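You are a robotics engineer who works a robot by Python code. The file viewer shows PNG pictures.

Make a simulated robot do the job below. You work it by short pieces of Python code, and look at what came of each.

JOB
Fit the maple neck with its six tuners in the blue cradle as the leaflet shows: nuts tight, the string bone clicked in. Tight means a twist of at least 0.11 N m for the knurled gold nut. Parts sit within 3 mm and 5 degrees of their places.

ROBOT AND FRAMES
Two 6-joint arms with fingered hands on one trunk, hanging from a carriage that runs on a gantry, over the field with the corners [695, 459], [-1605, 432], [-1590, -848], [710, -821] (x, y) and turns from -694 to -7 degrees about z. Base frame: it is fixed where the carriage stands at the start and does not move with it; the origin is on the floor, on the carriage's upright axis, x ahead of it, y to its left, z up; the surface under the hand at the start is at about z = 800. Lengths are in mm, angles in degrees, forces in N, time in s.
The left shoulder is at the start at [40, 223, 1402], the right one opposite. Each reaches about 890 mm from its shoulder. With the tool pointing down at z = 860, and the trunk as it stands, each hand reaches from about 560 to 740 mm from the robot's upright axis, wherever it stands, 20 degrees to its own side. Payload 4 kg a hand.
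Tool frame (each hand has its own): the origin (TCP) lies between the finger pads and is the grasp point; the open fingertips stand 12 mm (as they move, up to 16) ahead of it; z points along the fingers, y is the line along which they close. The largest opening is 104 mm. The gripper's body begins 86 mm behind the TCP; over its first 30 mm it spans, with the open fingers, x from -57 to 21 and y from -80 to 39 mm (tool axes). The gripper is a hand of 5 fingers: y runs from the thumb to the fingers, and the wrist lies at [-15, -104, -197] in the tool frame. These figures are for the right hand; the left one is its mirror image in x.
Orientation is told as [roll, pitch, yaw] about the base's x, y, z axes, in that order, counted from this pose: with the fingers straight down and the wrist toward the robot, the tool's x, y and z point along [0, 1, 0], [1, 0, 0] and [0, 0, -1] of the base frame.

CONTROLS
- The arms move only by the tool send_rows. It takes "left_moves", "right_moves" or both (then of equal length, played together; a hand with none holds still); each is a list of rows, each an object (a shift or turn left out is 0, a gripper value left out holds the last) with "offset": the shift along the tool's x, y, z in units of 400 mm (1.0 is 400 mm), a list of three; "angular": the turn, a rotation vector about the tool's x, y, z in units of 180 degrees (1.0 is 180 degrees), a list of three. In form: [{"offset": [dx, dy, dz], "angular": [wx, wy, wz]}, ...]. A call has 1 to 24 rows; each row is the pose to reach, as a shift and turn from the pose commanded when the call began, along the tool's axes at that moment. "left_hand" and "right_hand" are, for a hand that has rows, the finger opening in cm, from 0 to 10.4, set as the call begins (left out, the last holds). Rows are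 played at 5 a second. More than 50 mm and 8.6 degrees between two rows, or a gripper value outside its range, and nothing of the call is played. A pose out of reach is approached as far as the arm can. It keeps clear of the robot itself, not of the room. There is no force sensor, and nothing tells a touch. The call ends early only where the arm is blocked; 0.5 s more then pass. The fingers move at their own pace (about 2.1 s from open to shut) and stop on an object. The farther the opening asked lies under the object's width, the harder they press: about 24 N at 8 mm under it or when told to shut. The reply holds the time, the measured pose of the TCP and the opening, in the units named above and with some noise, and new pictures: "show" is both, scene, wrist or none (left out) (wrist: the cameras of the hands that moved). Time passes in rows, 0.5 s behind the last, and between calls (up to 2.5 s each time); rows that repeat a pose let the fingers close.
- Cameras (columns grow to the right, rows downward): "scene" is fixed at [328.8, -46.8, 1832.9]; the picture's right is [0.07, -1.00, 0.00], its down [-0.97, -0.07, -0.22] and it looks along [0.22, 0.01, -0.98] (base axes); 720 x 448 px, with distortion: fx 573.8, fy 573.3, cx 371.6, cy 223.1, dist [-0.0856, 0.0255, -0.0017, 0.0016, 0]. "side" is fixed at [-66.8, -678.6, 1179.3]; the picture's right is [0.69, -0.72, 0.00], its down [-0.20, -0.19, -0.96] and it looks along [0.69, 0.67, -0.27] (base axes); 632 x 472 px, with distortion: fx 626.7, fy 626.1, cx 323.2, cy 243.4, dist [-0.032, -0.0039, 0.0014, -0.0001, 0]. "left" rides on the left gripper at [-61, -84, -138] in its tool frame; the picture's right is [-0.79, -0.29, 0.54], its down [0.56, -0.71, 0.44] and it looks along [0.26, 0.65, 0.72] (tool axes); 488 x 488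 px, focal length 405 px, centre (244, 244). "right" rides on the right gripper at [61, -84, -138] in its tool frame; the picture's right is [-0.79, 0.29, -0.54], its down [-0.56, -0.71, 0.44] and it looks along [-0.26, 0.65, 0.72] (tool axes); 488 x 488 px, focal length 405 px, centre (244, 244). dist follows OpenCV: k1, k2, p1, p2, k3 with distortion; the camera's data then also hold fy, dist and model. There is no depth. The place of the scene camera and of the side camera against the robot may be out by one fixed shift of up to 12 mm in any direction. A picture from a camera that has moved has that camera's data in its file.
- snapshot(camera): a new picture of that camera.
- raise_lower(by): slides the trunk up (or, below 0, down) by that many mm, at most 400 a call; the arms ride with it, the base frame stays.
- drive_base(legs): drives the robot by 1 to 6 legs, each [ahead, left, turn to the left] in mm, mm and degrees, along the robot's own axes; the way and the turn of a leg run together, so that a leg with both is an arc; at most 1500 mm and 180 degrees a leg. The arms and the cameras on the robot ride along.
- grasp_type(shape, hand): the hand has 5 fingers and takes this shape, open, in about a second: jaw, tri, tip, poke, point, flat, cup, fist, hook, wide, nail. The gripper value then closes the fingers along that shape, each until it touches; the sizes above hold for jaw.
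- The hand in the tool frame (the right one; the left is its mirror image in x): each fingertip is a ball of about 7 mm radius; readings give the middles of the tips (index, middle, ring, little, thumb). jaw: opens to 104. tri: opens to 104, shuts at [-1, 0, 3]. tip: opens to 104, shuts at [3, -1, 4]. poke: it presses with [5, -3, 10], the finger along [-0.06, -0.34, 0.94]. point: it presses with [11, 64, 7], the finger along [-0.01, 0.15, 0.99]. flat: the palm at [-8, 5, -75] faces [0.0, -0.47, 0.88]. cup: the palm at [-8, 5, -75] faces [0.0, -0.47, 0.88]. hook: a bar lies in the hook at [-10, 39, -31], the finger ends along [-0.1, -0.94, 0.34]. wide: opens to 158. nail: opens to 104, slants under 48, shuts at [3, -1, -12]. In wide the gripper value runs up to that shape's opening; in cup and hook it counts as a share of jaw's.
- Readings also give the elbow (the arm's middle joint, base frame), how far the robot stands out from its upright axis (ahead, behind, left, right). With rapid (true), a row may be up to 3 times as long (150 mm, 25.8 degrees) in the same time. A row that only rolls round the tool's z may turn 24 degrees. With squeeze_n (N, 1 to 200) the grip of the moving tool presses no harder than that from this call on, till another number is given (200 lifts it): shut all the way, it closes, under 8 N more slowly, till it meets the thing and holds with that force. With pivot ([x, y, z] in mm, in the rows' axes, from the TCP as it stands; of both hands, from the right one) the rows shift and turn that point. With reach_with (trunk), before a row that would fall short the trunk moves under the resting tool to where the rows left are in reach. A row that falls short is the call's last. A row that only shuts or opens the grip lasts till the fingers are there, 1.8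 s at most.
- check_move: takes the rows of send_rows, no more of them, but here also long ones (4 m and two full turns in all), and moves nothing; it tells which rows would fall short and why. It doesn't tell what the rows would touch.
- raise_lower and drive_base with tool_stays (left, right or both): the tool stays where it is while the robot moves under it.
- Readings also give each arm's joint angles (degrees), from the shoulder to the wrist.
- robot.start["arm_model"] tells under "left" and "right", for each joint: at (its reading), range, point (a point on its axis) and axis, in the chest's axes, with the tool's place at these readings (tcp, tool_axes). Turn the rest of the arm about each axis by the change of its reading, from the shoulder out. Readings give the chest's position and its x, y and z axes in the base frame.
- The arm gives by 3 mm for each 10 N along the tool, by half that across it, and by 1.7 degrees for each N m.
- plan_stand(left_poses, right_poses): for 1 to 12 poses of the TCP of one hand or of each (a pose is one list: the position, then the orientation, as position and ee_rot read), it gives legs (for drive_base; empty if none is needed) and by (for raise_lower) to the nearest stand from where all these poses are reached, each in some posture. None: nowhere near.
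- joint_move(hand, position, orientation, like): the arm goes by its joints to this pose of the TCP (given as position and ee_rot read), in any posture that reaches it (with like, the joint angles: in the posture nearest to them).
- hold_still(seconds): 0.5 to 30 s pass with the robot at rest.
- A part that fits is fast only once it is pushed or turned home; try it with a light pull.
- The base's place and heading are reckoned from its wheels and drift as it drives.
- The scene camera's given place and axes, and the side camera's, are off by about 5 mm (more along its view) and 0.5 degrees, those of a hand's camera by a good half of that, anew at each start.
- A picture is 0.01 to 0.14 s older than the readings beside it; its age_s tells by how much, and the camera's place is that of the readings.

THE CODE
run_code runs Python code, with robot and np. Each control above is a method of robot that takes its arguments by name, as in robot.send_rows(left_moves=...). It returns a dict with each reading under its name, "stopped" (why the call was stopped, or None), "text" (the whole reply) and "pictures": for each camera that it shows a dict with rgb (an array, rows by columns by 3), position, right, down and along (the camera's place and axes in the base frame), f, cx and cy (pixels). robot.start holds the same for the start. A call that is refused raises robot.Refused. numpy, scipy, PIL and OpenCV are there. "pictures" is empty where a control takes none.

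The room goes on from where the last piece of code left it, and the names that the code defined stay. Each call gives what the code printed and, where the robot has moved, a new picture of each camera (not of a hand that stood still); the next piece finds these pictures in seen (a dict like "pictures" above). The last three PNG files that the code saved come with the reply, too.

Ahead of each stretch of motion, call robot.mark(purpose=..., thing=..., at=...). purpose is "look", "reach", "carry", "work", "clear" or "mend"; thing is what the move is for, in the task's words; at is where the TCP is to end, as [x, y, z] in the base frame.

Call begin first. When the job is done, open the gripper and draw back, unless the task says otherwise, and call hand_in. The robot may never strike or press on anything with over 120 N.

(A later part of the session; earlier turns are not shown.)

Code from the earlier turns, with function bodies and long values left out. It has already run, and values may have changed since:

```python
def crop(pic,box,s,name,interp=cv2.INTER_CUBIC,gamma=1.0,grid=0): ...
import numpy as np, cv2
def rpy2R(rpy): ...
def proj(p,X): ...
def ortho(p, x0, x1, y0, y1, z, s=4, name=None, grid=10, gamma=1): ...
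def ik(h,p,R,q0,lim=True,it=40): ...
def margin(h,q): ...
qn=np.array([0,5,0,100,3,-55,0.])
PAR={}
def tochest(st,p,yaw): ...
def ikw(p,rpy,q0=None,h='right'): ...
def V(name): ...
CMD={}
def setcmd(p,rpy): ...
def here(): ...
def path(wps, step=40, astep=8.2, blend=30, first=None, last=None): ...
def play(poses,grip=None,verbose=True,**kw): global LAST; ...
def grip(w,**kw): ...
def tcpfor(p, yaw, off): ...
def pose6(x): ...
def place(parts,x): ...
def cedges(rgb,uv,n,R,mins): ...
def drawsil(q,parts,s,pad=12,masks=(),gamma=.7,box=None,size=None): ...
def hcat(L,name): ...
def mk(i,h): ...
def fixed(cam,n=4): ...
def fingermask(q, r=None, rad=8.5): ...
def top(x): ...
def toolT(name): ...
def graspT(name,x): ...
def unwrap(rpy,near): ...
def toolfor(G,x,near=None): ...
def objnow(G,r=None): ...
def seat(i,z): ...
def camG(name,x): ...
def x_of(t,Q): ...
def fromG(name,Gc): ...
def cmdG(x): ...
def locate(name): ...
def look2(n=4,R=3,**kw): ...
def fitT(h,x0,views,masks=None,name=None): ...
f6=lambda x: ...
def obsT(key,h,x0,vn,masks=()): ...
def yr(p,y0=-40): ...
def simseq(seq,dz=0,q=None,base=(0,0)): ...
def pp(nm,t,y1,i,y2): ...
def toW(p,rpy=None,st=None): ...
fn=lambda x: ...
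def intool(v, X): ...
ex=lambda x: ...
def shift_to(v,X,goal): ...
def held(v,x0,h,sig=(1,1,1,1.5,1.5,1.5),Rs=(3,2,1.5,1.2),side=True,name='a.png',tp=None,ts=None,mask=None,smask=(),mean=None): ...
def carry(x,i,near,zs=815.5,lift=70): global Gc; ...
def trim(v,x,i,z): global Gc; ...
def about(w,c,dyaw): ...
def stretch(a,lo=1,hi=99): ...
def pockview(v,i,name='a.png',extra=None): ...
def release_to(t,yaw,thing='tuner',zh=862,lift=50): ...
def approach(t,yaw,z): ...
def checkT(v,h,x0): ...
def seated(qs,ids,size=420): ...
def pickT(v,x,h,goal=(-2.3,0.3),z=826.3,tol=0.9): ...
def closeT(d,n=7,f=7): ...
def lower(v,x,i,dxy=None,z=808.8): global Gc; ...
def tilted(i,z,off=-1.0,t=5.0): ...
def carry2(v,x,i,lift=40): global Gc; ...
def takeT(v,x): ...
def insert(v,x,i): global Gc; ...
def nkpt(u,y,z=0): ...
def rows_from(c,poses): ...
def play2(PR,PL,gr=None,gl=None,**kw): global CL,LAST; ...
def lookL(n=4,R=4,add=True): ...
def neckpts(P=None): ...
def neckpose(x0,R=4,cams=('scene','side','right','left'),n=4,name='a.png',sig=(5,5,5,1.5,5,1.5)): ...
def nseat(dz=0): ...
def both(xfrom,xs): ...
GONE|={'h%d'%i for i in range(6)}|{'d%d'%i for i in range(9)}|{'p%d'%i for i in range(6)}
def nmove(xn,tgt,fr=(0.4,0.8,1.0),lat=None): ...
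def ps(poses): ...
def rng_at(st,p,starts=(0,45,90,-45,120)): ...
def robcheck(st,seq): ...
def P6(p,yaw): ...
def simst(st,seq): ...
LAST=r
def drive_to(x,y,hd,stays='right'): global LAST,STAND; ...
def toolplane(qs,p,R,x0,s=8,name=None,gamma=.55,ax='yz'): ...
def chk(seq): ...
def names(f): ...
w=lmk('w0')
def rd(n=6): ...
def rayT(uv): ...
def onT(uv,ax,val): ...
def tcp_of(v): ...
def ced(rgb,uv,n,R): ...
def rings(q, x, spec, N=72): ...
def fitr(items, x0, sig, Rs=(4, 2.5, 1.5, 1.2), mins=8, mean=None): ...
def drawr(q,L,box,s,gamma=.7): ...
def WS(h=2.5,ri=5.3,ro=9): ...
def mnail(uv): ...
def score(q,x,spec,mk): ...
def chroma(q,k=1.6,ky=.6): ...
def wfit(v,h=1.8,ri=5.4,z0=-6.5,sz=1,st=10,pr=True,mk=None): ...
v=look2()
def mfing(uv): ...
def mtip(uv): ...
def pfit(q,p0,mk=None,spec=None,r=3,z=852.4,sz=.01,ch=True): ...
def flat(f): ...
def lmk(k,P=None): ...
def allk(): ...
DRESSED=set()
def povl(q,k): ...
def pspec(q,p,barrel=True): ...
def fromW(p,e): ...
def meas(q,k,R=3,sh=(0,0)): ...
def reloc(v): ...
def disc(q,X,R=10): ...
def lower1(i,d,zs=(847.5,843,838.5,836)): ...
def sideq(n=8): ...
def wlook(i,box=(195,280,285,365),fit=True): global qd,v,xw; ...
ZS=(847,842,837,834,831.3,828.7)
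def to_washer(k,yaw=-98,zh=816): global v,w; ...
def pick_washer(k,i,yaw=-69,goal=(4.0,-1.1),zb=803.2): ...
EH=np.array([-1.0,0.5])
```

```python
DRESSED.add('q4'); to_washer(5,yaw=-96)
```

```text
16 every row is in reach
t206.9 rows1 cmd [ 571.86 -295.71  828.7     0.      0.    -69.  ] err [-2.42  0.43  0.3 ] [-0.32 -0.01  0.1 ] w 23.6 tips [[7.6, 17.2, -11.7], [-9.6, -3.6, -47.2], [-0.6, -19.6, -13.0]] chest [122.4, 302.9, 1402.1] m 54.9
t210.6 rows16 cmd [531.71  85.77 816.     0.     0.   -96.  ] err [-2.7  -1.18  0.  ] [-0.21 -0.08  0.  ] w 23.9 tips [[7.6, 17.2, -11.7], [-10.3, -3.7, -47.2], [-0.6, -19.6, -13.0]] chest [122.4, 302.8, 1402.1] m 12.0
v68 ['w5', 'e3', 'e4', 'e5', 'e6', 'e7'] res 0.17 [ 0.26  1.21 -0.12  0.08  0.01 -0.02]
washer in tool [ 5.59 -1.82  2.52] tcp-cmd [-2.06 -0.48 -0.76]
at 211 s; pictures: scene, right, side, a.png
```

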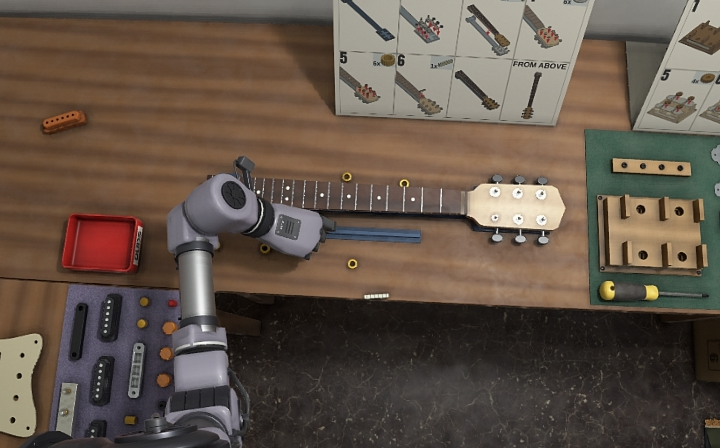

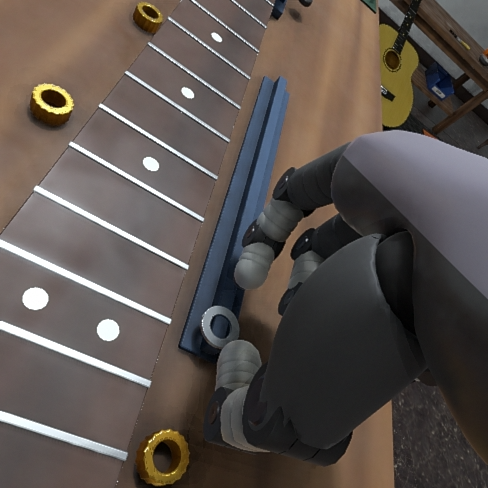

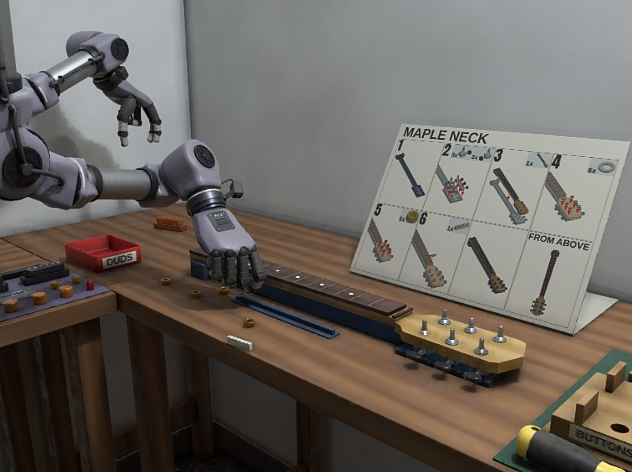

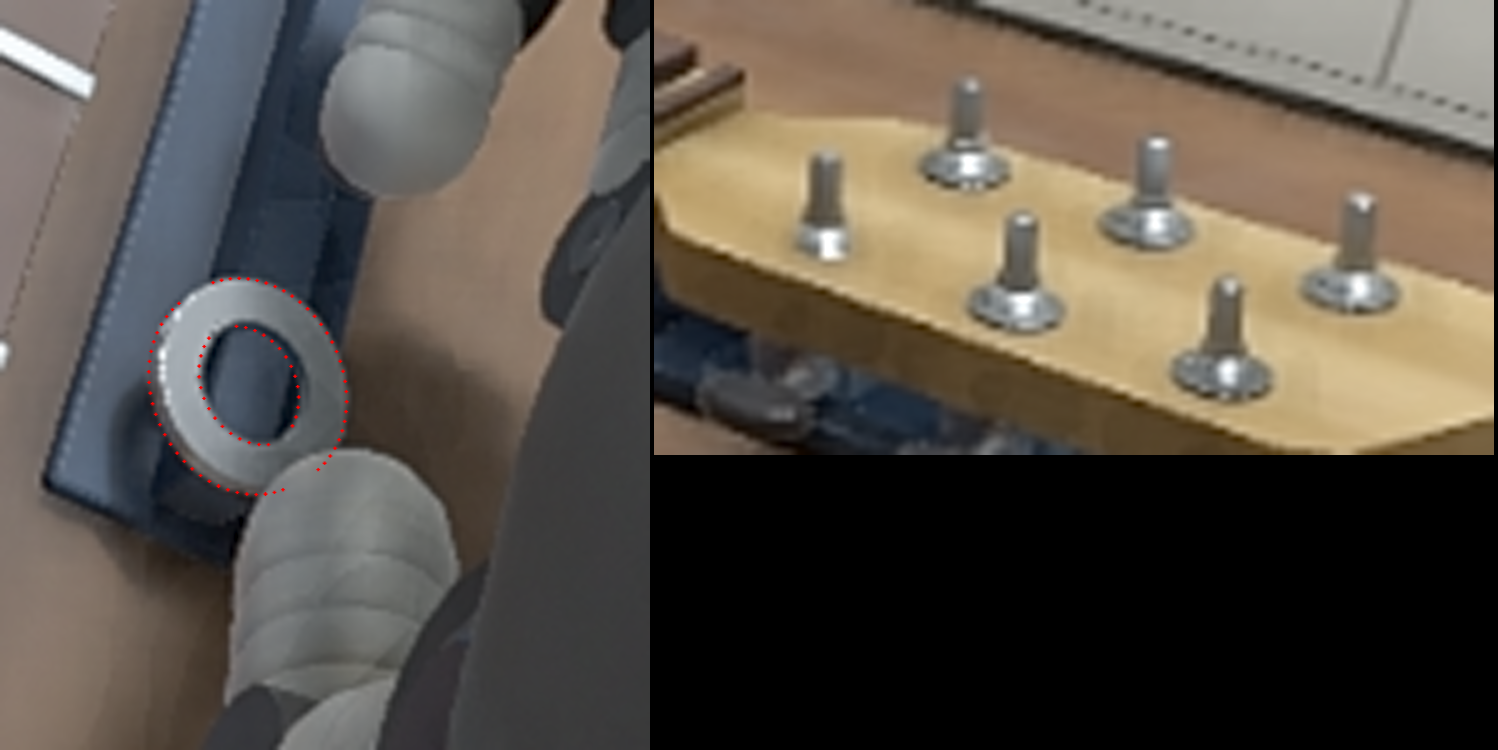

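```python
EH=np.array([-1.5,0.6]); pick_washer(5,3,goal=(4.0,-1.3),zb=804.4)
```

```text
in tool [ 5.59 -1.82  2.52] shift [1.64 0.35 0.  ]
17 every row is in reach
t211.3 rows3 cmd [533.34  86.12 804.4    0.     0.   -96.  ] err [-2.34 -1.93  1.1 ] [-0.41 -0.06  0.  ] w 24.3 tips [[7.6, 17.2, -11.7], [-10.3, -3.7, -47.2], [-0.6, -19.6, -13.0]] chest [122.4, 302.6, 1402.2] m 12.3
t212.4 rows1 cmd [533.34  86.12 804.4    0.     0.   -96.  ] err [-2.14 -2.53  1.5 ] [-0.31 -0.07 -0.1 ] w 9.1 tips [[7.2, 6.7, -11.7], [-10.3, -3.7, -47.2], [0.9, -19.4, -12.7]] chest [122.5, 302.6, 1402.1] m 12.4
odd width
at 212 s; pictures: scene, right, side
```

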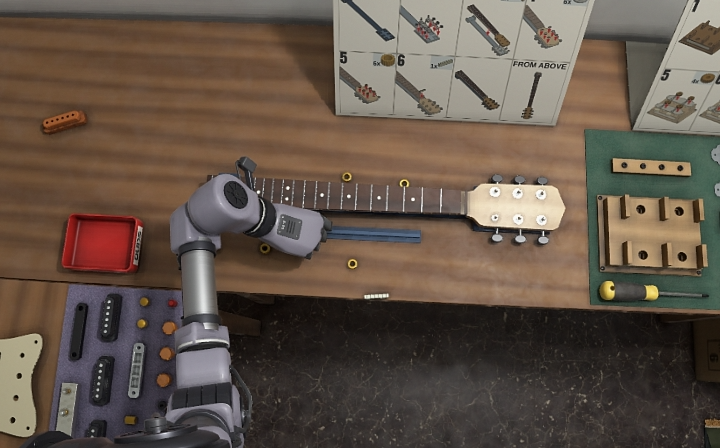

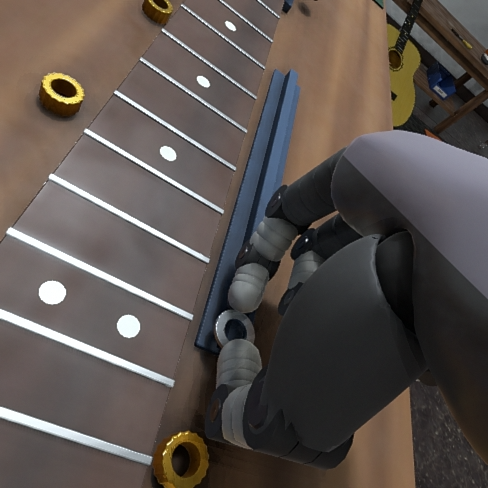

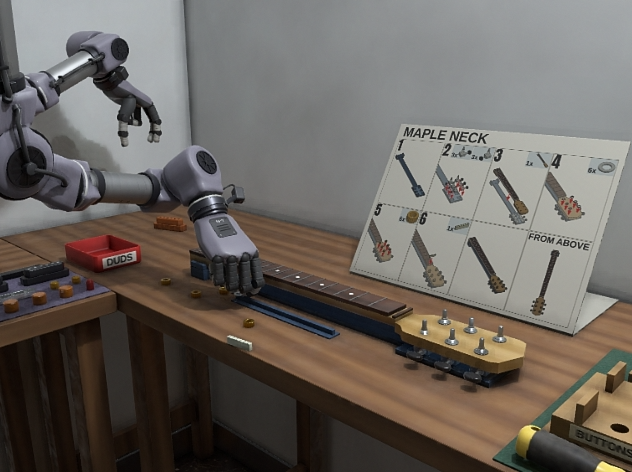

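```python
v=look2(); q=V(v); a=crop(q,(185,260,295,390),7,None,gamma=.7)
qd=fixed('side',8); u=proj(qd,w)[0].astype(int); b=crop(qd,(u[0]-30,u[1]-30,u[0]+30,u[1]+20),12,None,gamma=.6); hcat([a,b],'c.png'); print(tcp_of(v)[0])
```

```text
v69 ['e3', 'e4', 'e5', 'e6', 'e7'] res 0.09 [ 0.31 -0.67  0.2   0.01 -0.01  0.05]
[532.5   84.53 805.51]
at 212 s; pictures: c.png
```

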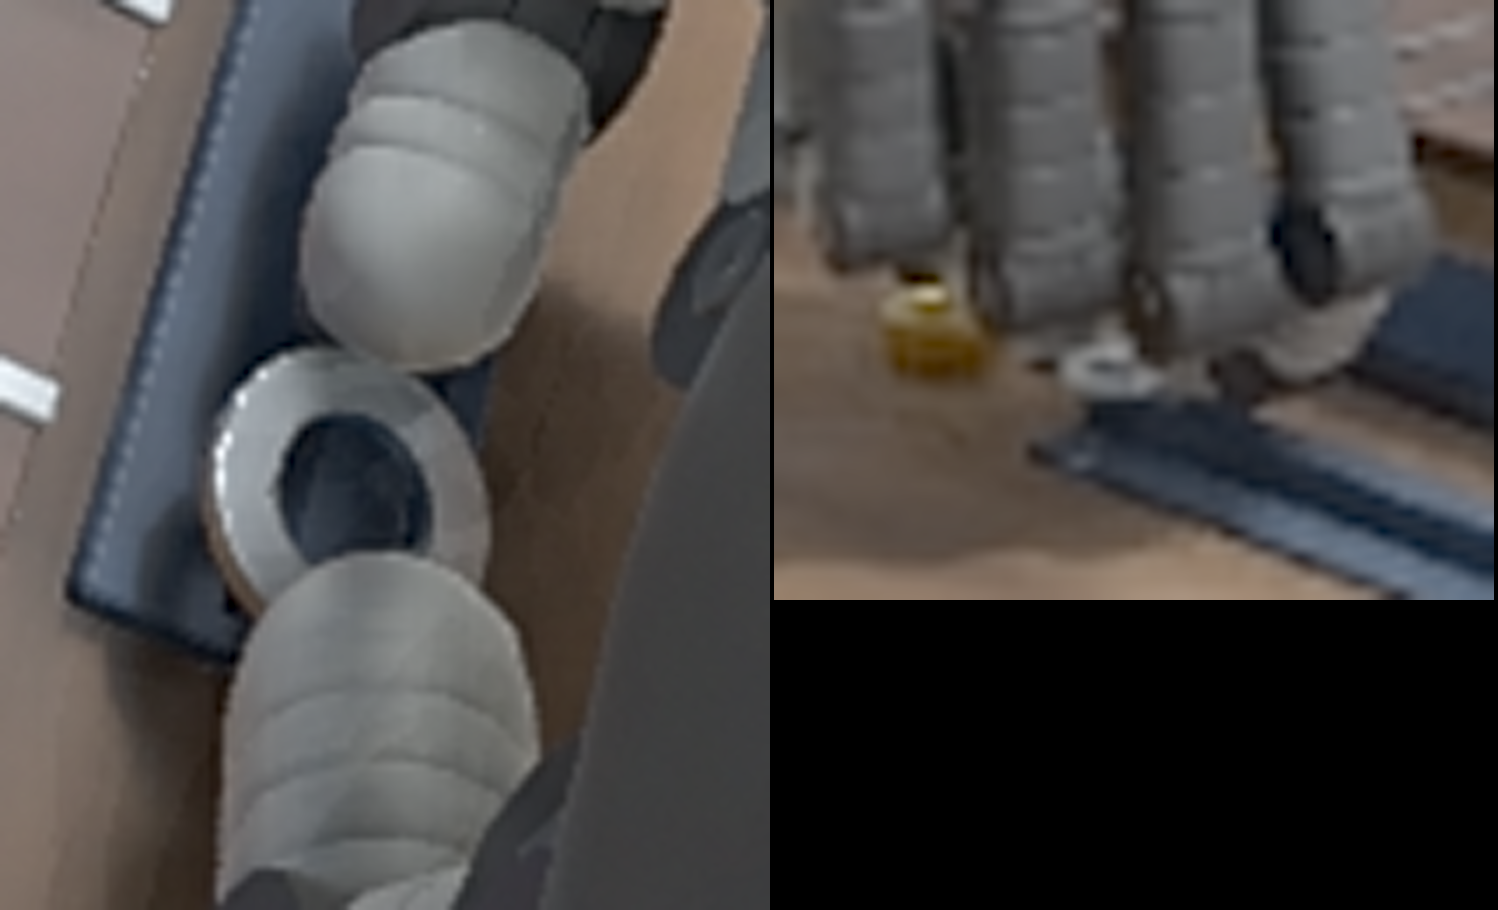

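```python
g=here(); robot.mark(purpose='carry',thing='washer',at=[float(g[0]),float(g[1]),820])
play([np.r_[g[:2],z,g[3:]] for z in (808,812,820)])
v=look2(); q=V(v); a=crop(q,(185,260,295,390),7,None,gamma=.7)
qd=fixed('side',8); u=proj(qd,w)[0].astype(int); b=crop(qd,(u[0]-30,u[1]-30,u[0]+30,u[1]+20),12,None,gamma=.6); hcat([a,b],'c.png'); print(tcp_of(v)[0])
```

```text
t213.5 rows3 cmd [533.34  86.12 820.     0.     0.   -96.  ] err [-1.64 -1.23 -1.4 ] [-0.31 -0.07 -0.1 ] w 9.6 tips [[6.8, 9.3, -12.5], [-9.8, -3.0, -56.5], [-0.3, -17.0, -12.5]] chest [122.5, 302.8, 1402.1] m 12.0
v70 ['e3', 'e4', 'e5', 'e6', 'e7'] res 0.1 [ 0.88 -0.3  -0.41  0.01 -0.04  0.  ]
[532.57  86.07 818.51]
at 214 s; pictures: scene, right, side, c.png
```

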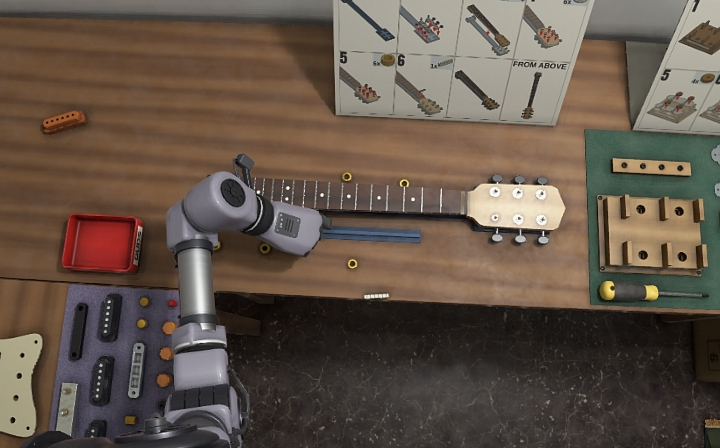

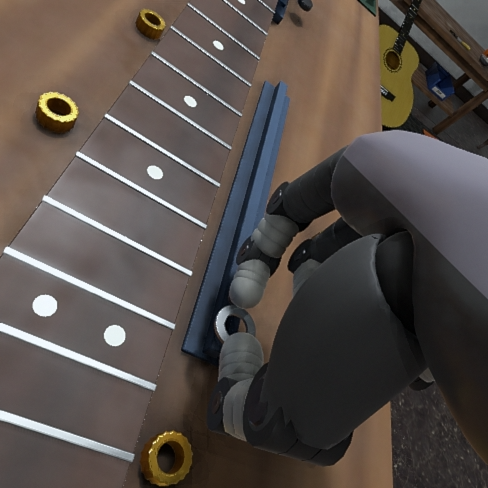

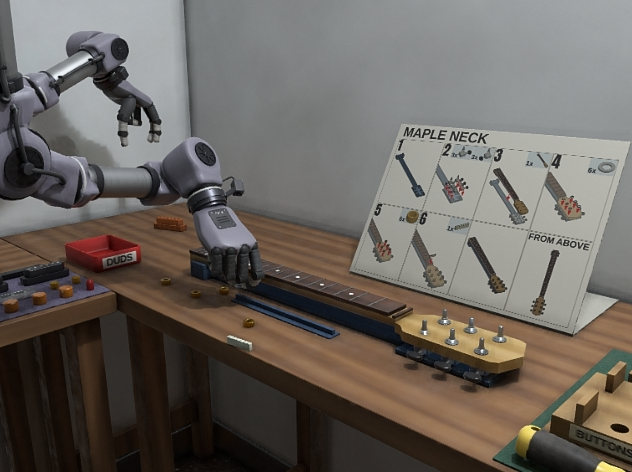

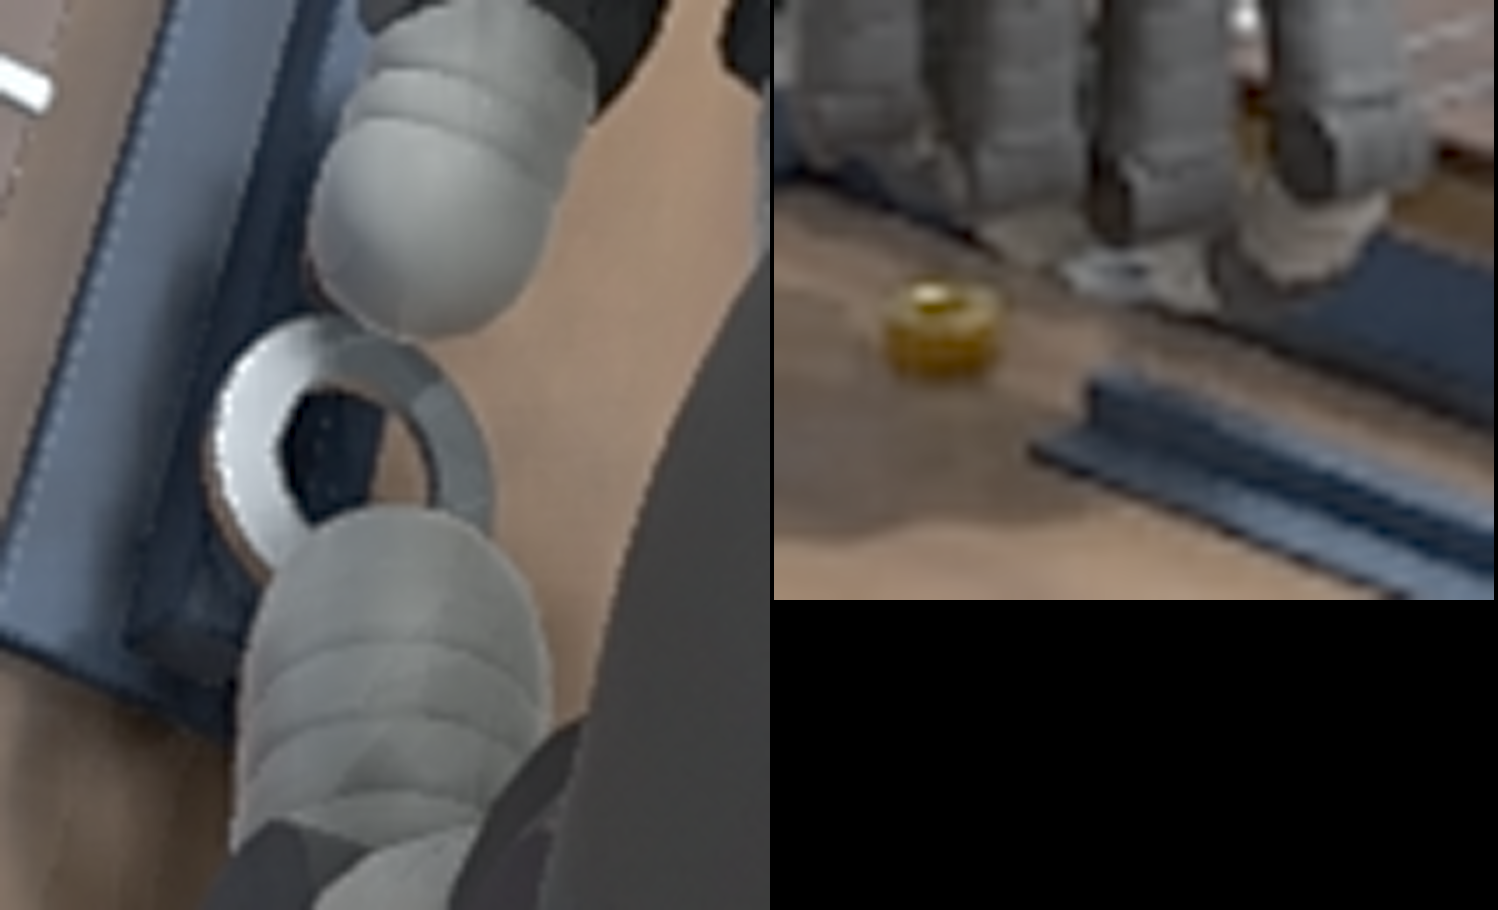

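```python
xw=wfit(v,2,z0=-7,sz=.4,st=5); off=intool(v,xw[:3]); g=here(); yaw=-69
p=tcpfor(lmk('q3'),yaw,np.r_[off[:2],0])[:2]-EH
P=list(path([np.r_[g[:2]-[0,3],830,g[3:]],np.r_[g[:2]-[0,25],846,g[3:]],np.r_[g[:2]-[-2,110],868,0,0,g[5]+8],np.r_[p,868,0,0,yaw],np.r_[p,850,0,0,yaw]],blend=18,first=10,last=6))
t=chk(P); print(t); assert 'every row' in t
robot.mark(purpose='carry',thing='washer',at=[float(p[0]),float(p[1]),850])
play(P); wlook(3)
```

```text
washer [535.63  88.8  825.48   7.24   0.52] (36, 0.13) 5.9 in tool [ 2.78 -3.02 -6.97]
every row is in reach
t217.0 rows15 cmd [ 571.52 -254.95  850.      0.      0.    -69.  ] err [-0.41 -0.83  1.8 ] [-0.19 -0.07 -0.2 ] w 9.0 tips [[6.8, 9.3, -12.5], [-10.0, -3.9, -57.2], [0.9, -16.3, -12.1]] chest [122.4, 302.7, 1402.1] m 12.2
v71 ['q0', 'q1', 'q2'] res 0.47 [-0.72 -0.07  0.44  0.02  0.03 -0.07] tcp-cmd [-1.55  0.07  1.67]
washer [ 571.3  -249.84  858.69   -1.6     3.21] (32, 0.13) 5.39 in tool [ 3.03 -4.23 -7.03]
hand only: post-washer [ 0.23 -0.69 -6.38]
both: post-washer [ 0.45  0.11 -5.21] (80, 0.27)
at 217 s; pictures: scene, right, side, a.png
```

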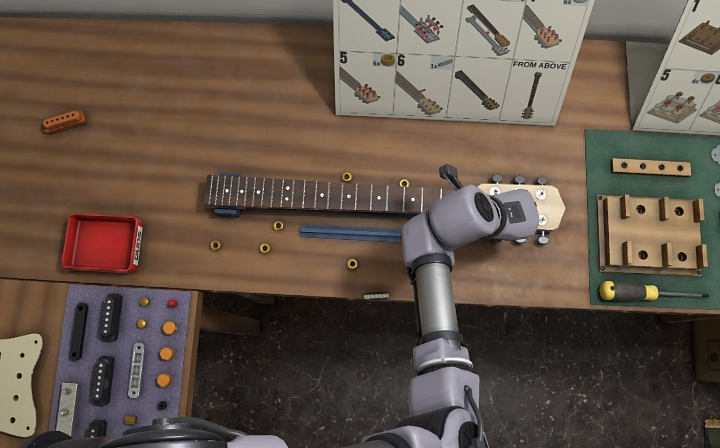

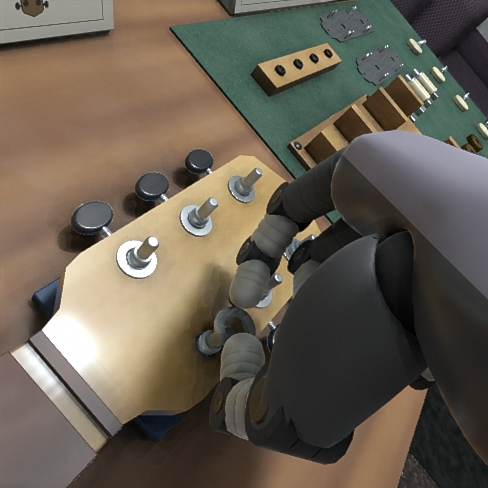

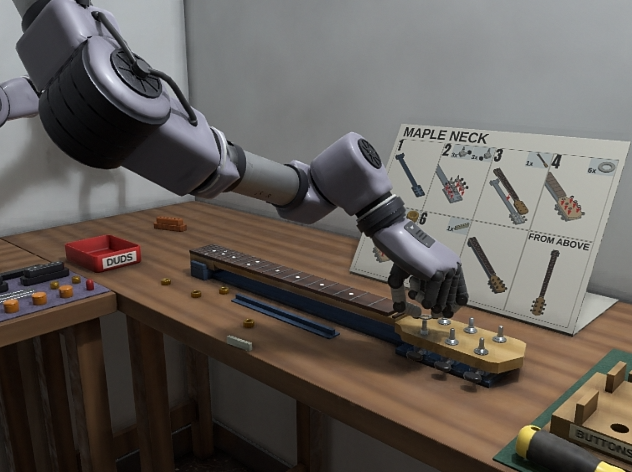

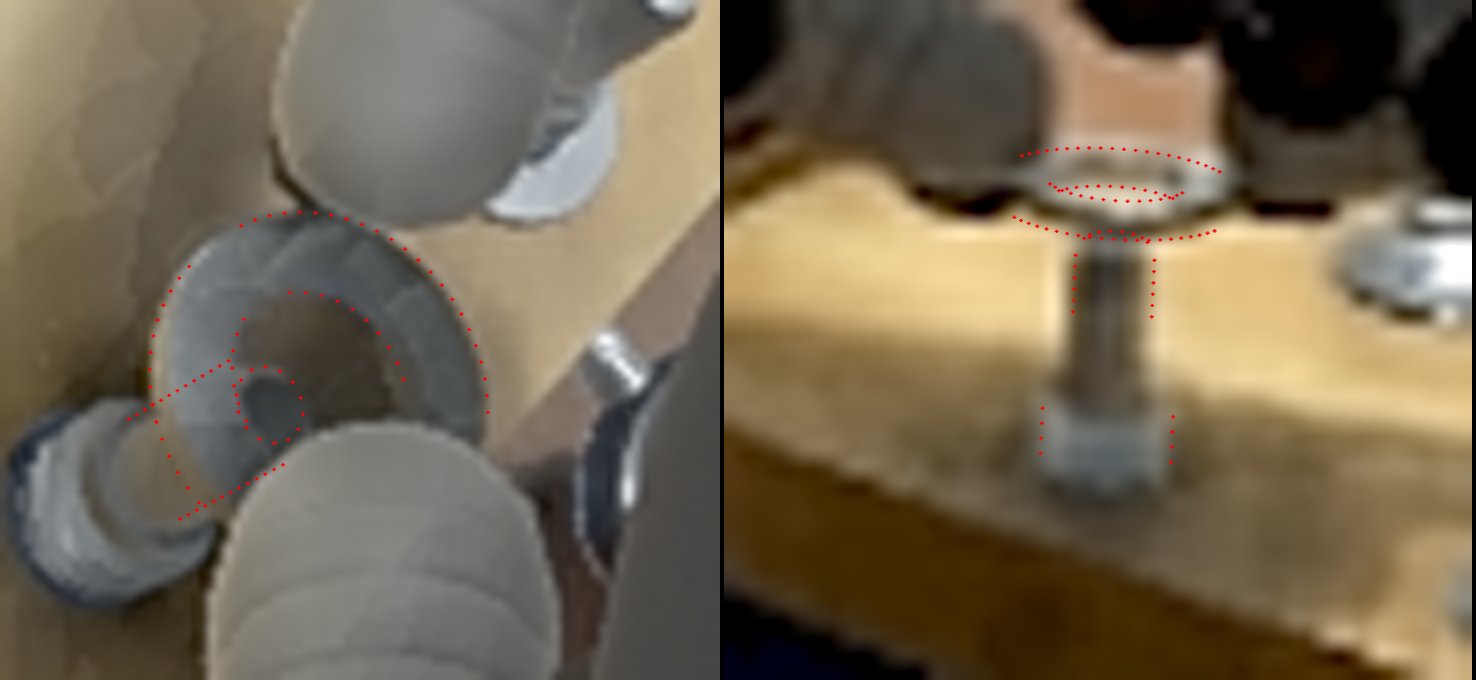

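```python
lower1(3,[.4,.5],ZS)
```

```text
t218.6 rows6 cmd [ 571.92 -254.45  828.7     0.      0.    -69.  ] err [-0.7  -0.33  0.3 ] [-0.09 -0.04 -0.2 ] w 9.3 tips [[6.8, 9.3, -12.5], [-10.0, -3.9, -57.2], [-0.4, -16.9, -12.4]] chest [122.3, 302.6, 1402.1] m 50.0
v72 ['q0', 'q1'] res 0.12 [ 0.18  1.63  0.28 -0.02 -0.01  0.01] tcp-cmd [-1.88  1.06  1.72]
washer [ 571.52 -248.95  837.36    0.62   -1.1 ] (30, 0.11) 3.84 in tool [ 2.96 -3.6  -6.96]
hand only: post-washer [ 0.01 -1.58 14.95]
both: post-washer [-0.2  -2.54 13.67] (77, 0.18)
at 219 s; pictures: scene, right, side, a.png
```

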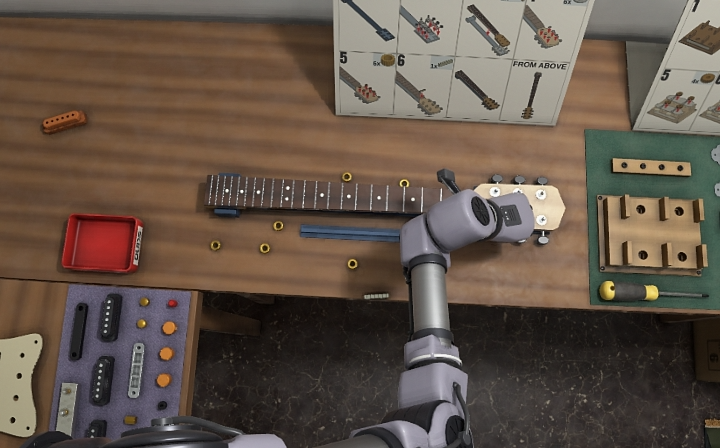

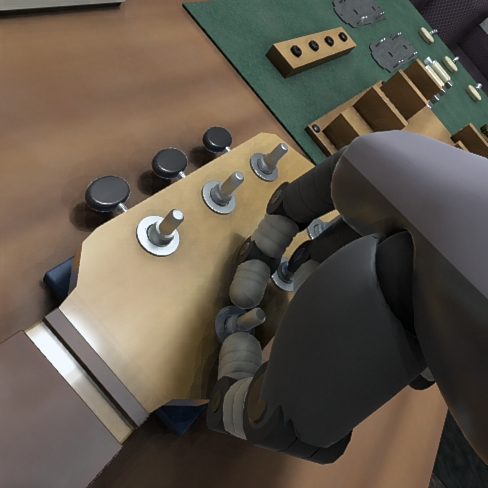

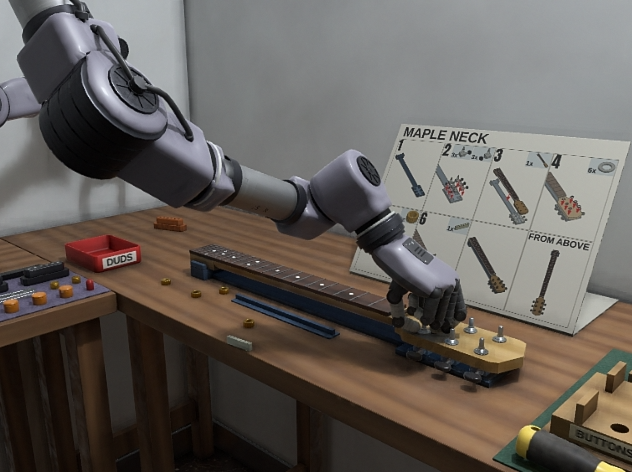

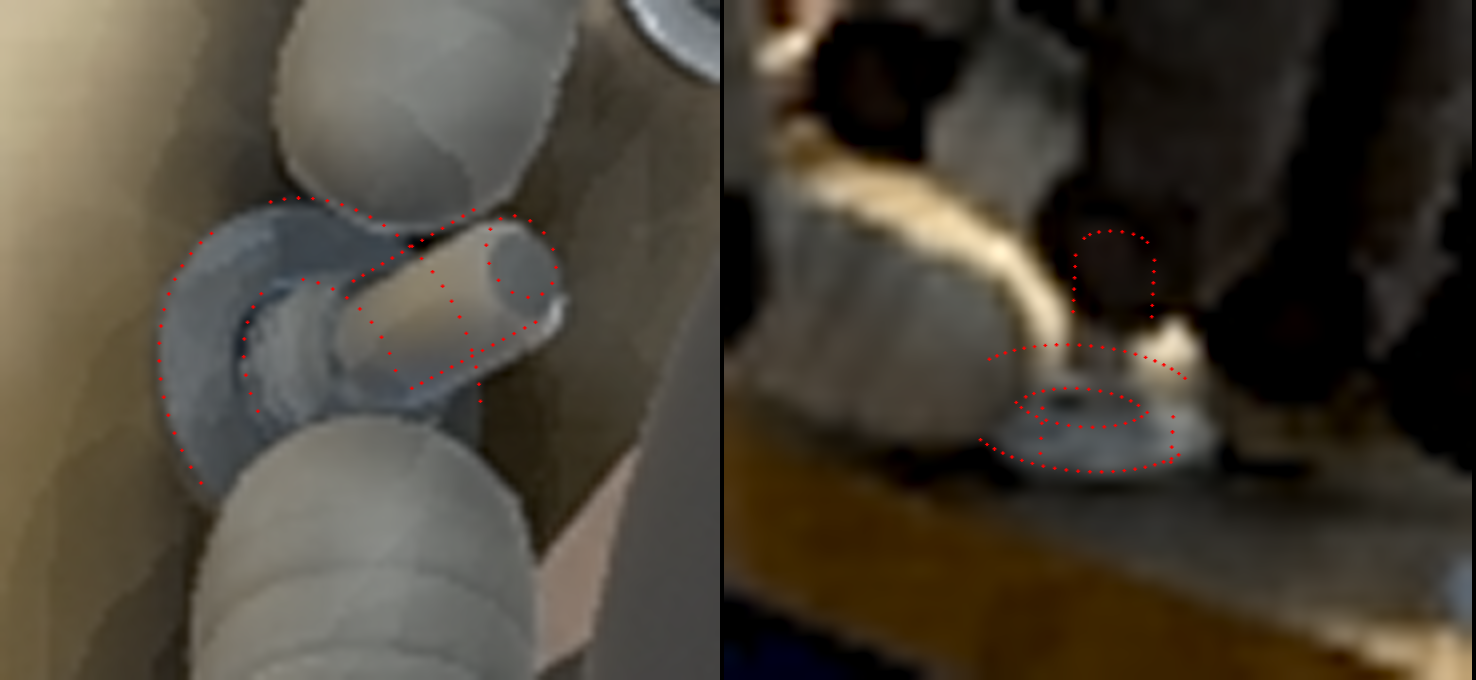

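```python
DRESSED.add('q3')
def gold(q):
    a=np.asarray(q['rgb'],np.float32); s=a.sum(2)+30
    return dict(q,rgb=np.stack([900*(a[...,1]-a[...,2])/s,.35*a.mean(2),0*s],-1))
def NS(h=8,ro=8.4,ri=5.0): return [(ro,-.4,'far',80),(ro,-h+.4,'near',80),(ri,0,'near',70)]
N0={0:(633,-87),1:(640,20),2:(478,-2),3:(539,137),4:(496,158),5:(495,248)}
sc=fixed('scene',8); sd_=sideq(8); A=[]; NUT={}
use={0:['v59','v62','v65','v68','v70'],1:['v68','v69','v70'],3:['v68','v70'],2:[],4:[],5:[]}
for k in range(6):
    items=[(gold(V(n)),NS(),None) for n in use[k]]+[(gold(sc),[(8.4,-.4,'far',80),(8.4,-7.6,'near',80),(5,0,'near',70)] if k else [(8.4,-.4,'far',70)],None)]
    if k>1: items+=[(gold(sd_),NS()[:2]+[('side',8.4,-1,-7)],None)]
    x,sd,e=fitr(items,np.r_[N0[k],808.4,0,0,0],[3,3,.6 if use[k] else .05,.01,.01,1]); NUT[k]=x[:3]; print(k,x[:3],sd[:3],e)
    if use[k]:
        q=V(use[k][0]); u=proj(q,x[:3])[0].astype(int); y0=min(u[1]-32,420); A.append(drawr(q,[(x,NS()+[(8.5,0,'near'),(5,0,'far')],None)],(max(0,u[0]-34),y0,max(0,u[0]-34)+68,y0+68),7))
hcat(A,'a.png')
t,Q=pose6(PAR['nk2']); print(t)
q=V('v62'); ortho(q,560,660,-130,30,844.9,s=7,name='b.png',grid=10);
```

```text
0 [633.59 -87.75 807.93] [0.05 0.17 0.14] (192, 0.24)
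1 [640.56  19.53 807.94] [0.09 0.24 0.25] (142, 0.23)
2 [476.6   -3.62 808.4 ] [0.17 0.22 0.05] (81, 0.21)
3 [540.09 137.75 807.8 ] [0.07 0.05 0.17] (149, 0.27)
4 [496.48 157.26 808.38] [0.21 0.23 0.05] (78, 0.29)
5 [496.97 248.94 808.39] [0.2  0.2  0.05] (69, 0.17)
[ 596.68 -291.43  833.97]
at 219 s; pictures: a.png, b.png
```

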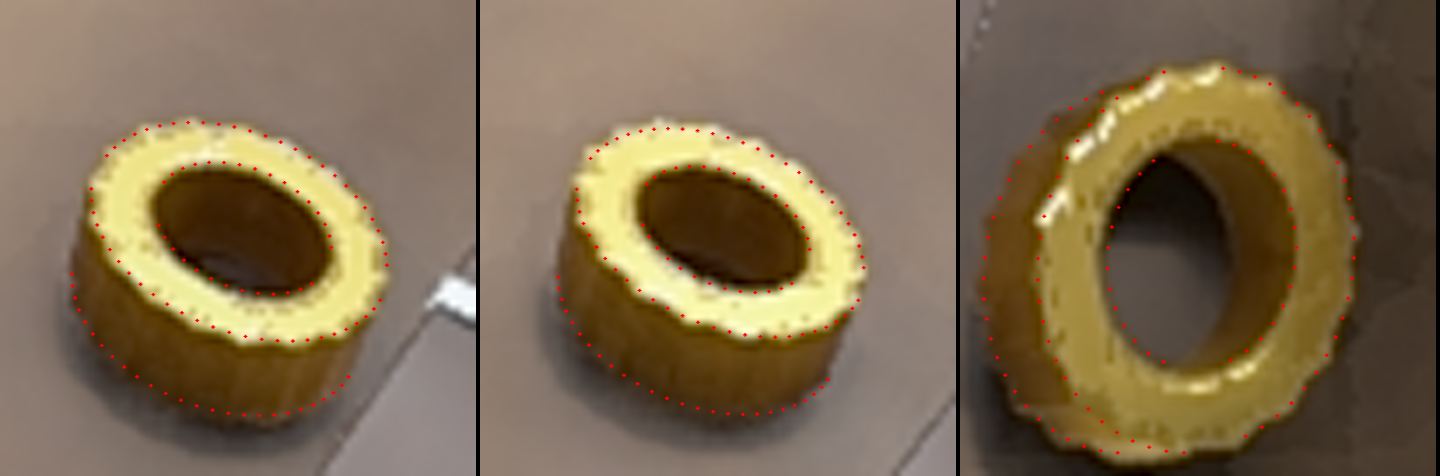

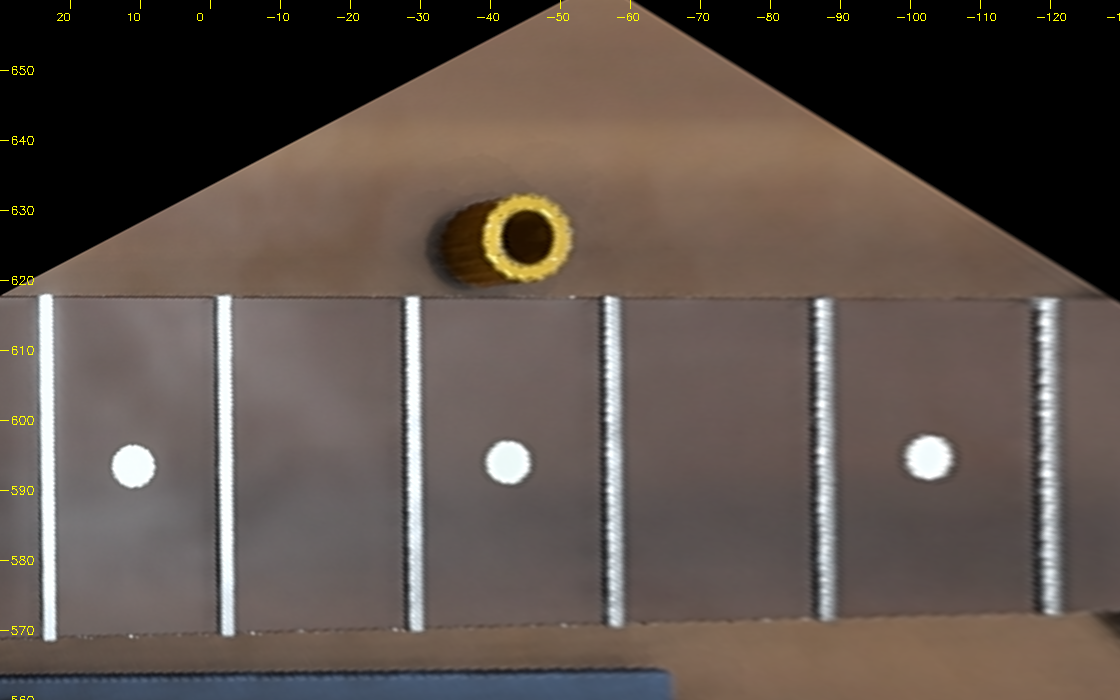

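```python
import time
t0=time.time()
print(flat(rng_at)[:900]); print(flat(tochest))
for st in [(122,303,12),(130,200,0),(130,120,0),(130,30,0),(90,200,0),(90,120,0),(90,200,10),(90,120,10),(60,150,10)]:
    print(st,[rng_at(st,np.r_[lmk('q%d'%i)[:2],846]) for i in (0,2,3,5)],'| nuts',[rng_at(st,np.r_[NUT[k][:2],812]) for k in (0,1,2,3,4,5)],round(time.time()-t0))
```

```text
tochest + NULL st, p 0 UNPACK_SEQUENCE pc, _ starts GET_ITER EXTENDED_ARG to L11 y0 ik + NULL 'right' pc rpy2R + NULL 0 0 y0 BUILD_LIST qn 25 ('it',) UNPACK_SEQUENCE q, ok ok TO_BOOL to L2 to L1 abs + NULL q 4 BINARY_SUBSCR 120 bool(<) to L3 to L1 BUILD_LIST out (-1, 1) GET_ITER to L9 sg q copy + NULL|self qq, y0 y abs + NULL y, y0 - 300 bool(<) to L8 ik + NULL 'right' pc rpy2R + NULL 0 0 y, sg 10 * + BUILD_LIST qq 15 ('it',) UNPACK_SEQUENCE q2, ok ok TO_BOOL to L6 np abs + NULL|self q2, qq - max + NULL|self 35 bool(>) to L6 q2 3 BINARY_SUBSCR 25 bool(<) to L6 q2 1 BINARY_SUBSCR -8 bool(<) to L6 margin + NULL 'right' q2 5 bool(<) to L7 to L8 q2 qq, y sg 10 * += y abs + NULL y, y0 - 300 bool(<) to L8 to L5 out append + NULL|self y, st 2 BINARY_SUBSCR + to L4 END_FOR out 1 BINARY_SUBSCR out 0 BINARY_SUBSCR bool(>) to L10 EXTENDED_ARG to L1 out SWAP RETURN_VALUE END_FOR None
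st UNPACK_SEQUENCE bx, by hd, cz Rz + NULL hd UNARY_NEGATIVE np array + NULL|self p float bx, by cz BUILD_LIST - @ yaw, hd - BUILD_TUPLE RETURN_VALUE
Traceback (most recent call last):
  File "code141", line 5, in <module>
    print(st,[rng_at(st,np.r_[lmk('q%d'%i)[:2],846]) for i in (0,2,3,5)],'| nuts',[rng_at(st,np.r_[NUT[k][:2],812]) for k in (0,1,2,3,4,5)],round(time.time()-t0))
              ~~~~~~^^^^^^^^^^^^^^^^^^^^^^^^^^^^^^^^
  File "code91", line 3, in rng_at
    pc,_=tochest(st,p,0)
         ~~~~~~~^^^^^^^^
  File "code12", line 3, in tochest
    bx,by,hd,cz=st; return Rz(-hd)@(np.array(p,float)-[bx,by,cz]),yaw-hd
    ^^^^^^^^^^^
ValueError: not enough values to unpack (expected 4, got 3)
at 219 s; pictures: none, as the robot has not moved
```

```python
t0=time.time()
for st in [(122,303,12),(130,200,0),(130,120,0),(130,30,0),(90,200,0),(90,120,0),(90,200,10),(90,120,10),(60,150,10)]:
    st=st+(1402,)
    print(st,[rng_at(st,np.r_[lmk('q%d'%i)[:2],846]) for i in (0,2,3,5)],'| nuts',[rng_at(st,np.r_[NUT[k][:2],812]) for k in (0,1,2,3,4,5)],round(time.time()-t0))
```

```text
(122, 303, 12, 1402) [[-128, 42], [-108, 12], [-158, 62], [-128, 22]] | nuts [[-148, 92], [-148, 132], [-118, 142], [2, 132], [12, 132], [82, 122]] 1
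(130, 200, 0, 1402) [[-130, 80], [-120, 40], [-170, 110], [-140, 60]] | nuts [[-60, 100], [25, 115], [15, 115], None, None, None] 1
(130, 120, 0, 1402) [[-150, 110], [-130, 80], [-140, 120], [-170, 110]] | nuts [[0, 110], [80, 110], [80, 100], None, None, None] 2
(130, 30, 0, 1402) [[-40, 140], [-150, 110], [-30, 110], [-140, 120]] | nuts [[60, 120], None, None, None, None, None] 2
(90, 200, 0, 1402) [[-110, 60], [-100, 30], [-140, 80], [-120, 50]] | nuts [[-70, 80], [15, 85], [15, 125], None, None, None] 3
(90, 120, 0, 1402) [[-120, 80], [-110, 60], [-150, 110], [-140, 80]] | nuts [[0, 90], [70, 90], [70, 110], None, None, None] 4
(90, 200, 10, 1402) [[-130, 70], [-120, 40], [-170, 100], [-140, 60]] | nuts [[-120, 100], [-30, 110], [-10, 130], [55, 135], None, None] 5
(90, 120, 10, 1402) [[-150, 100], [-130, 70], [-130, 130], [-170, 100]] | nuts [[-110, 110], [10, 110], [35, 125], None, None, None] 5
(60, 150, 10, 1402) [[-120, 80], [-110, 50], [-160, 110], [-140, 70]] | nuts [[-100, 90], [0, 90], [10, 130], None, None, None] 6
at 219 s; pictures: none, as the robot has not moved
```

```python
print(qn, [ (j['range']) for j in robot.start['arm_model']['right']['joints']] if 'joints' in robot.start['arm_model']['right'] else robot.start['arm_model']['right'])
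st0=(122.4,302.8,12,1402)
for p,yw in [((531,86,816),-96),((531,86,830),-96),((531,86,848),-90),((536,138,812),-100),((496,157,812),0),((496,157,812),-30),((497,249,812),80),((497,249,812),50),((497,249,812),20),((497,249,850),90)]:
    q,ok=ikw(np.array(p,float),[0,0,yw]); print(p,yw,np.round(q),ok,chk([np.r_[570,-250,880,0,0,-30],np.r_[540,-60,870,0,0,yw],np.r_[p,0,0,yw]])[:170])
```

```text
[  0.   5.   0. 100.   3. -55.   0.] {'at': [-50.36, 139.77, 0.0, 127.32, 2.94, -35.33, 137.41], 'range': [[-66.0, 170.0], [-23.0, 147.0], [0.0, 0.0], [2.0, 144.0], [-164.0, 164.0], [-115.0, 115.0], [-172.0, 172.0]], 'point': [[40.0, -152.3, 0.0], [40.0, -223.0, 0.0], [100.7, -289.7, 50.3], [261.6, -445.2, 144.3], [302.4, -422.1, 52.2], [367.9, -293.8, -113.0], [401.0, -293.8, -156.9]], 'axis': [[0.0, -1.0, 0.0], [-0.6379, 0.0, 0.7701], [0.0, 0.0, 0.0], [0.4973, 0.7635, 0.412], [0.151, 0.3915, -0.9077], [0.5405, 0.7361, 0.4074], [0.6018, 0.0001, -0.7987]], 'slides': [False, False, False, False, False, False, False], 'tcp': [472.4, -278.8, -310.2], 'tool_axes': [[-0.0001, 1.0, 0.0001], [1.0, 0.0001, 0.0], [0.0, 0.0001, -1.0]]}
(531, 86, 816) -96 [ -1. -11.   0.  80. -46. -93. 112.] True every row is in reach
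(531, 86, 830) -96 [ -1. -11.   0.  83. -46. -95. 110.] True every row is in reach
(531, 86, 848) -90 [ -3. -12.   0.  88. -48. -93. 103.] True right hand would fall short: row 3 (row 3: the arm would meet the robot's body; short by 8.0 mm and 0.0 degrees; another posture of the arm reaches the last pose; with re
(536, 138, 812) -100 [  4. -16.   0.  73. -49. -95. 119.] True right hand would fall short: row 3 (row 3: the arm would meet the robot's body; short by 46.0 mm and 0.0 degrees; another posture of the arm reaches the last pose; with r
(496, 157, 812) 0 [-24. -14.   0. 104. -20. -43.  12.] True right hand would fall short: row 3 (row 3: the arm would meet the robot's body; short by 20.0 mm and 0.0 degrees; the last pose is in reach with the trunk moved by 100.0 
(496, 157, 812) -30 [-21. -20.   0.  96. -50. -49.  55.] True right hand would fall short: row 3 (row 3: the arm would meet the robot's body; short by 60.0 mm and 0.0 degrees; another posture of the arm reaches the last pose; with r
(497, 249, 812) 80 [ -8.  -8.   0. 101.  27. -80. -72.] True every row is in reach
(497, 249, 812) 50 [-16. -14.   0. 105.  13. -62. -49.] True right hand would fall short: row 3 (row 3: the arm would meet the robot's body; short by 18.0 mm and 0.0 degrees; another posture of the arm reaches the last pose; with r
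(497, 249, 812) 20 [-20. -23.   0. 102. -12. -45. -18.] False right hand would fall short: row 3 (row 3: the arm would meet the robot's body; short by 75.0 mm and 0.0 degrees; the last pose is in reach with the trunk moved by 150.0 
(497, 249, 850) 90 [ -6.  -8.   0. 106.  29. -92. -76.] True every row is in reach
at 219 s; pictures: scene, side
```

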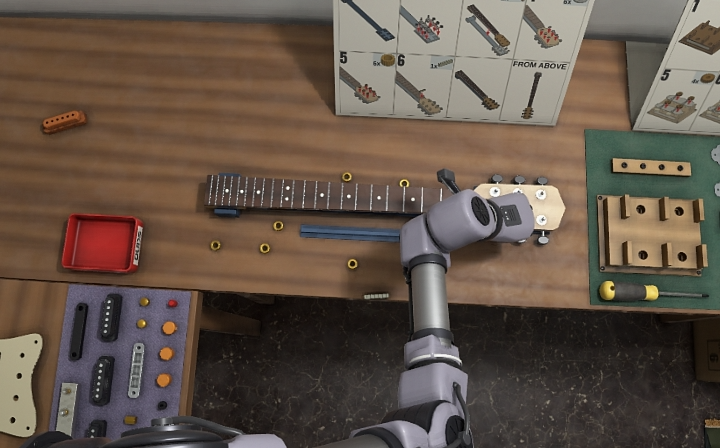

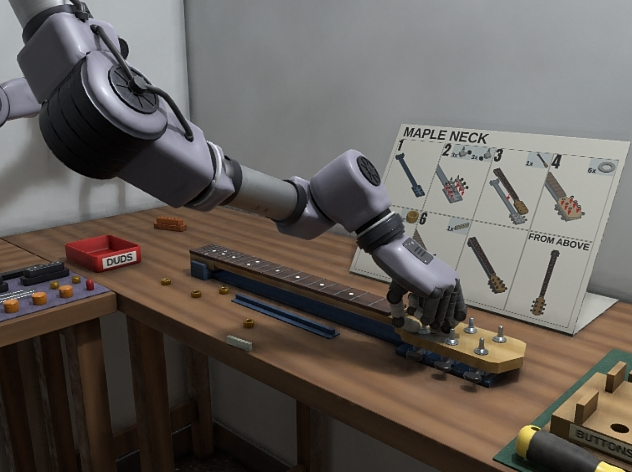

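```python
def okq(q): return q[3]>22 and q[1]>-10 and margin('right',q)>4
def reach(st,p,yaw):
    pc,y=tochest(st,p,yaw); q,ok=ik('right',pc,rpy2R([0,0,y]),qn,it=25); return ok and okq(q) and abs(q[4])<125
def rng2(st,p,step=10):
    pc,_=tochest(st,p,0)
    for y0 in (0,-45,45,-90,90):
        q,ok=ik('right',pc,rpy2R([0,0,y0]),qn,it=25)
        if ok and okq(q) and abs(q[4])<125: break
    else: return (0,0)
    out=[]
    for sg in (-1,1):
        qq=q.copy(); y=y0
        while abs(y-y0)<300:
            q2,ok=ik('right',pc,rpy2R([0,0,y+sg*step]),qq,it=15)
            if not(ok and okq(q2)) or np.abs(q2-qq).max()>35: break
            qq=q2; y+=sg*step
        out.append(y+st[2])
    return tuple(out)
t0=time.time(); RES=[]
for z in (1252,1322,1402):
  for hd in (0,12,24,36):
    for x in (90,140,190):
      for y in (120,190,260,330):
        st=(x,y,hd,z)
        if y+600*np.sin(np.radians(hd))+195*np.cos(np.radians(hd))>745: continue
        nr=[reach(st,np.r_[NUT[0][:2],812],82),reach(st,np.r_[NUT[1][:2],812],78),any(reach(st,np.r_[NUT[2][:2],812],a) for a in (40,80,-100)),reach(st,np.r_[NUT[3][:2],812],-100),any(reach(st,np.r_[NUT[4][:2],812],a) for a in (60,100)),any(reach(st,np.r_[NUT[5][:2],812],a) for a in (80,110))]
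        if sum(nr)<3: continue
        r=[rng2(st,np.r_[lmk('q%d'%i)[:2],846]) for i in (2,3)]
        RES.append((sum(nr),min(b-a for a,b in r),st,''.join('1' if k else '0' for k in nr),r))
print(time.time()-t0)
for n in (6,5,4,3):
    for r in sorted([r for r in RES if r[0]==n],key=lambda r:-r[1])[:7]: print(r)
```

```text
26.22888946533203
(np.int64(6), 20, (90, 260, 24, 1402), '111111', [(4, 24), (-181, 59)])
(np.int64(6), 20, (90, 190, 36, 1402), '111111', [(16, 36), (-134, -44)])
(np.int64(5), 100, (140, 330, 12, 1402), '111011', [(-103, -3), (-158, 62)])
(np.int64(5), 70, (140, 330, 12, 1322), '111011', [(-128, 22), (27, 97)])
(np.int64(5), 70, (190, 330, 12, 1402), '111011', [(-128, 12), (12, 82)])
(np.int64(5), 60, (90, 330, 12, 1322), '111011', [(-108, 12), (12, 72)])
(np.int64(5), 40, (140, 260, 24, 1402), '111011', [(-16, 24), (24, 84)])
(np.int64(5), 40, (90, 120, 36, 1402), '111011', [(36, 76), (-129, -9)])
(np.int64(5), 30, (190, 330, 12, 1322), '111011', [(-8, 22), (52, 122)])
(np.int64(4), 260, (90, 120, 24, 1402), '111010', [(-166, 94), (-116, 154)])
(np.int64(4), 220, (90, 190, 12, 1322), '111010', [(-148, 72), (-108, 112)])
(np.int64(4), 170, (190, 330, 0, 1322), '111010', [(-140, 30), (-130, 100)])
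(np.int64(4), 170, (90, 260, 12, 1322), '111010', [(-128, 42), (-118, 122)])
(np.int64(4), 170, (90, 190, 12, 1402), '111010', [(-128, 42), (-168, 122)])
(np.int64(4), 160, (140, 330, 0, 1252), '111010', [(-130, 30), (-110, 90)])
(np.int64(4), 160, (140, 260, 12, 1402), '111010', [(-128, 32), (-178, 112)])
(np.int64(3), 270, (190, 190, 12, 1402), '111000', [(-178, 102), (-128, 142)])
(np.int64(3), 260, (190, 120, 12, 1402), '111000', [(-138, 142), (-118, 142)])
(np.int64(3), 250, (190, 120, 0, 1402), '111000', [(-180, 120), (-130, 120)])
(np.int64(3), 250, (140, 120, 12, 1402), '111000', [(-178, 112), (-118, 132)])
(np.int64(3), 240, (190, 190, 0, 1402), '111000', [(-160, 80), (-140, 120)])
(np.int64(3), 220, (90, 120, 0, 1322), '111000', [(-140, 80), (-120, 100)])
(np.int64(3), 220, (190, 190, 0, 1322), '111000', [(-130, 100), (-110, 110)])
at 219 s; pictures: none, as the robot has not moved
```

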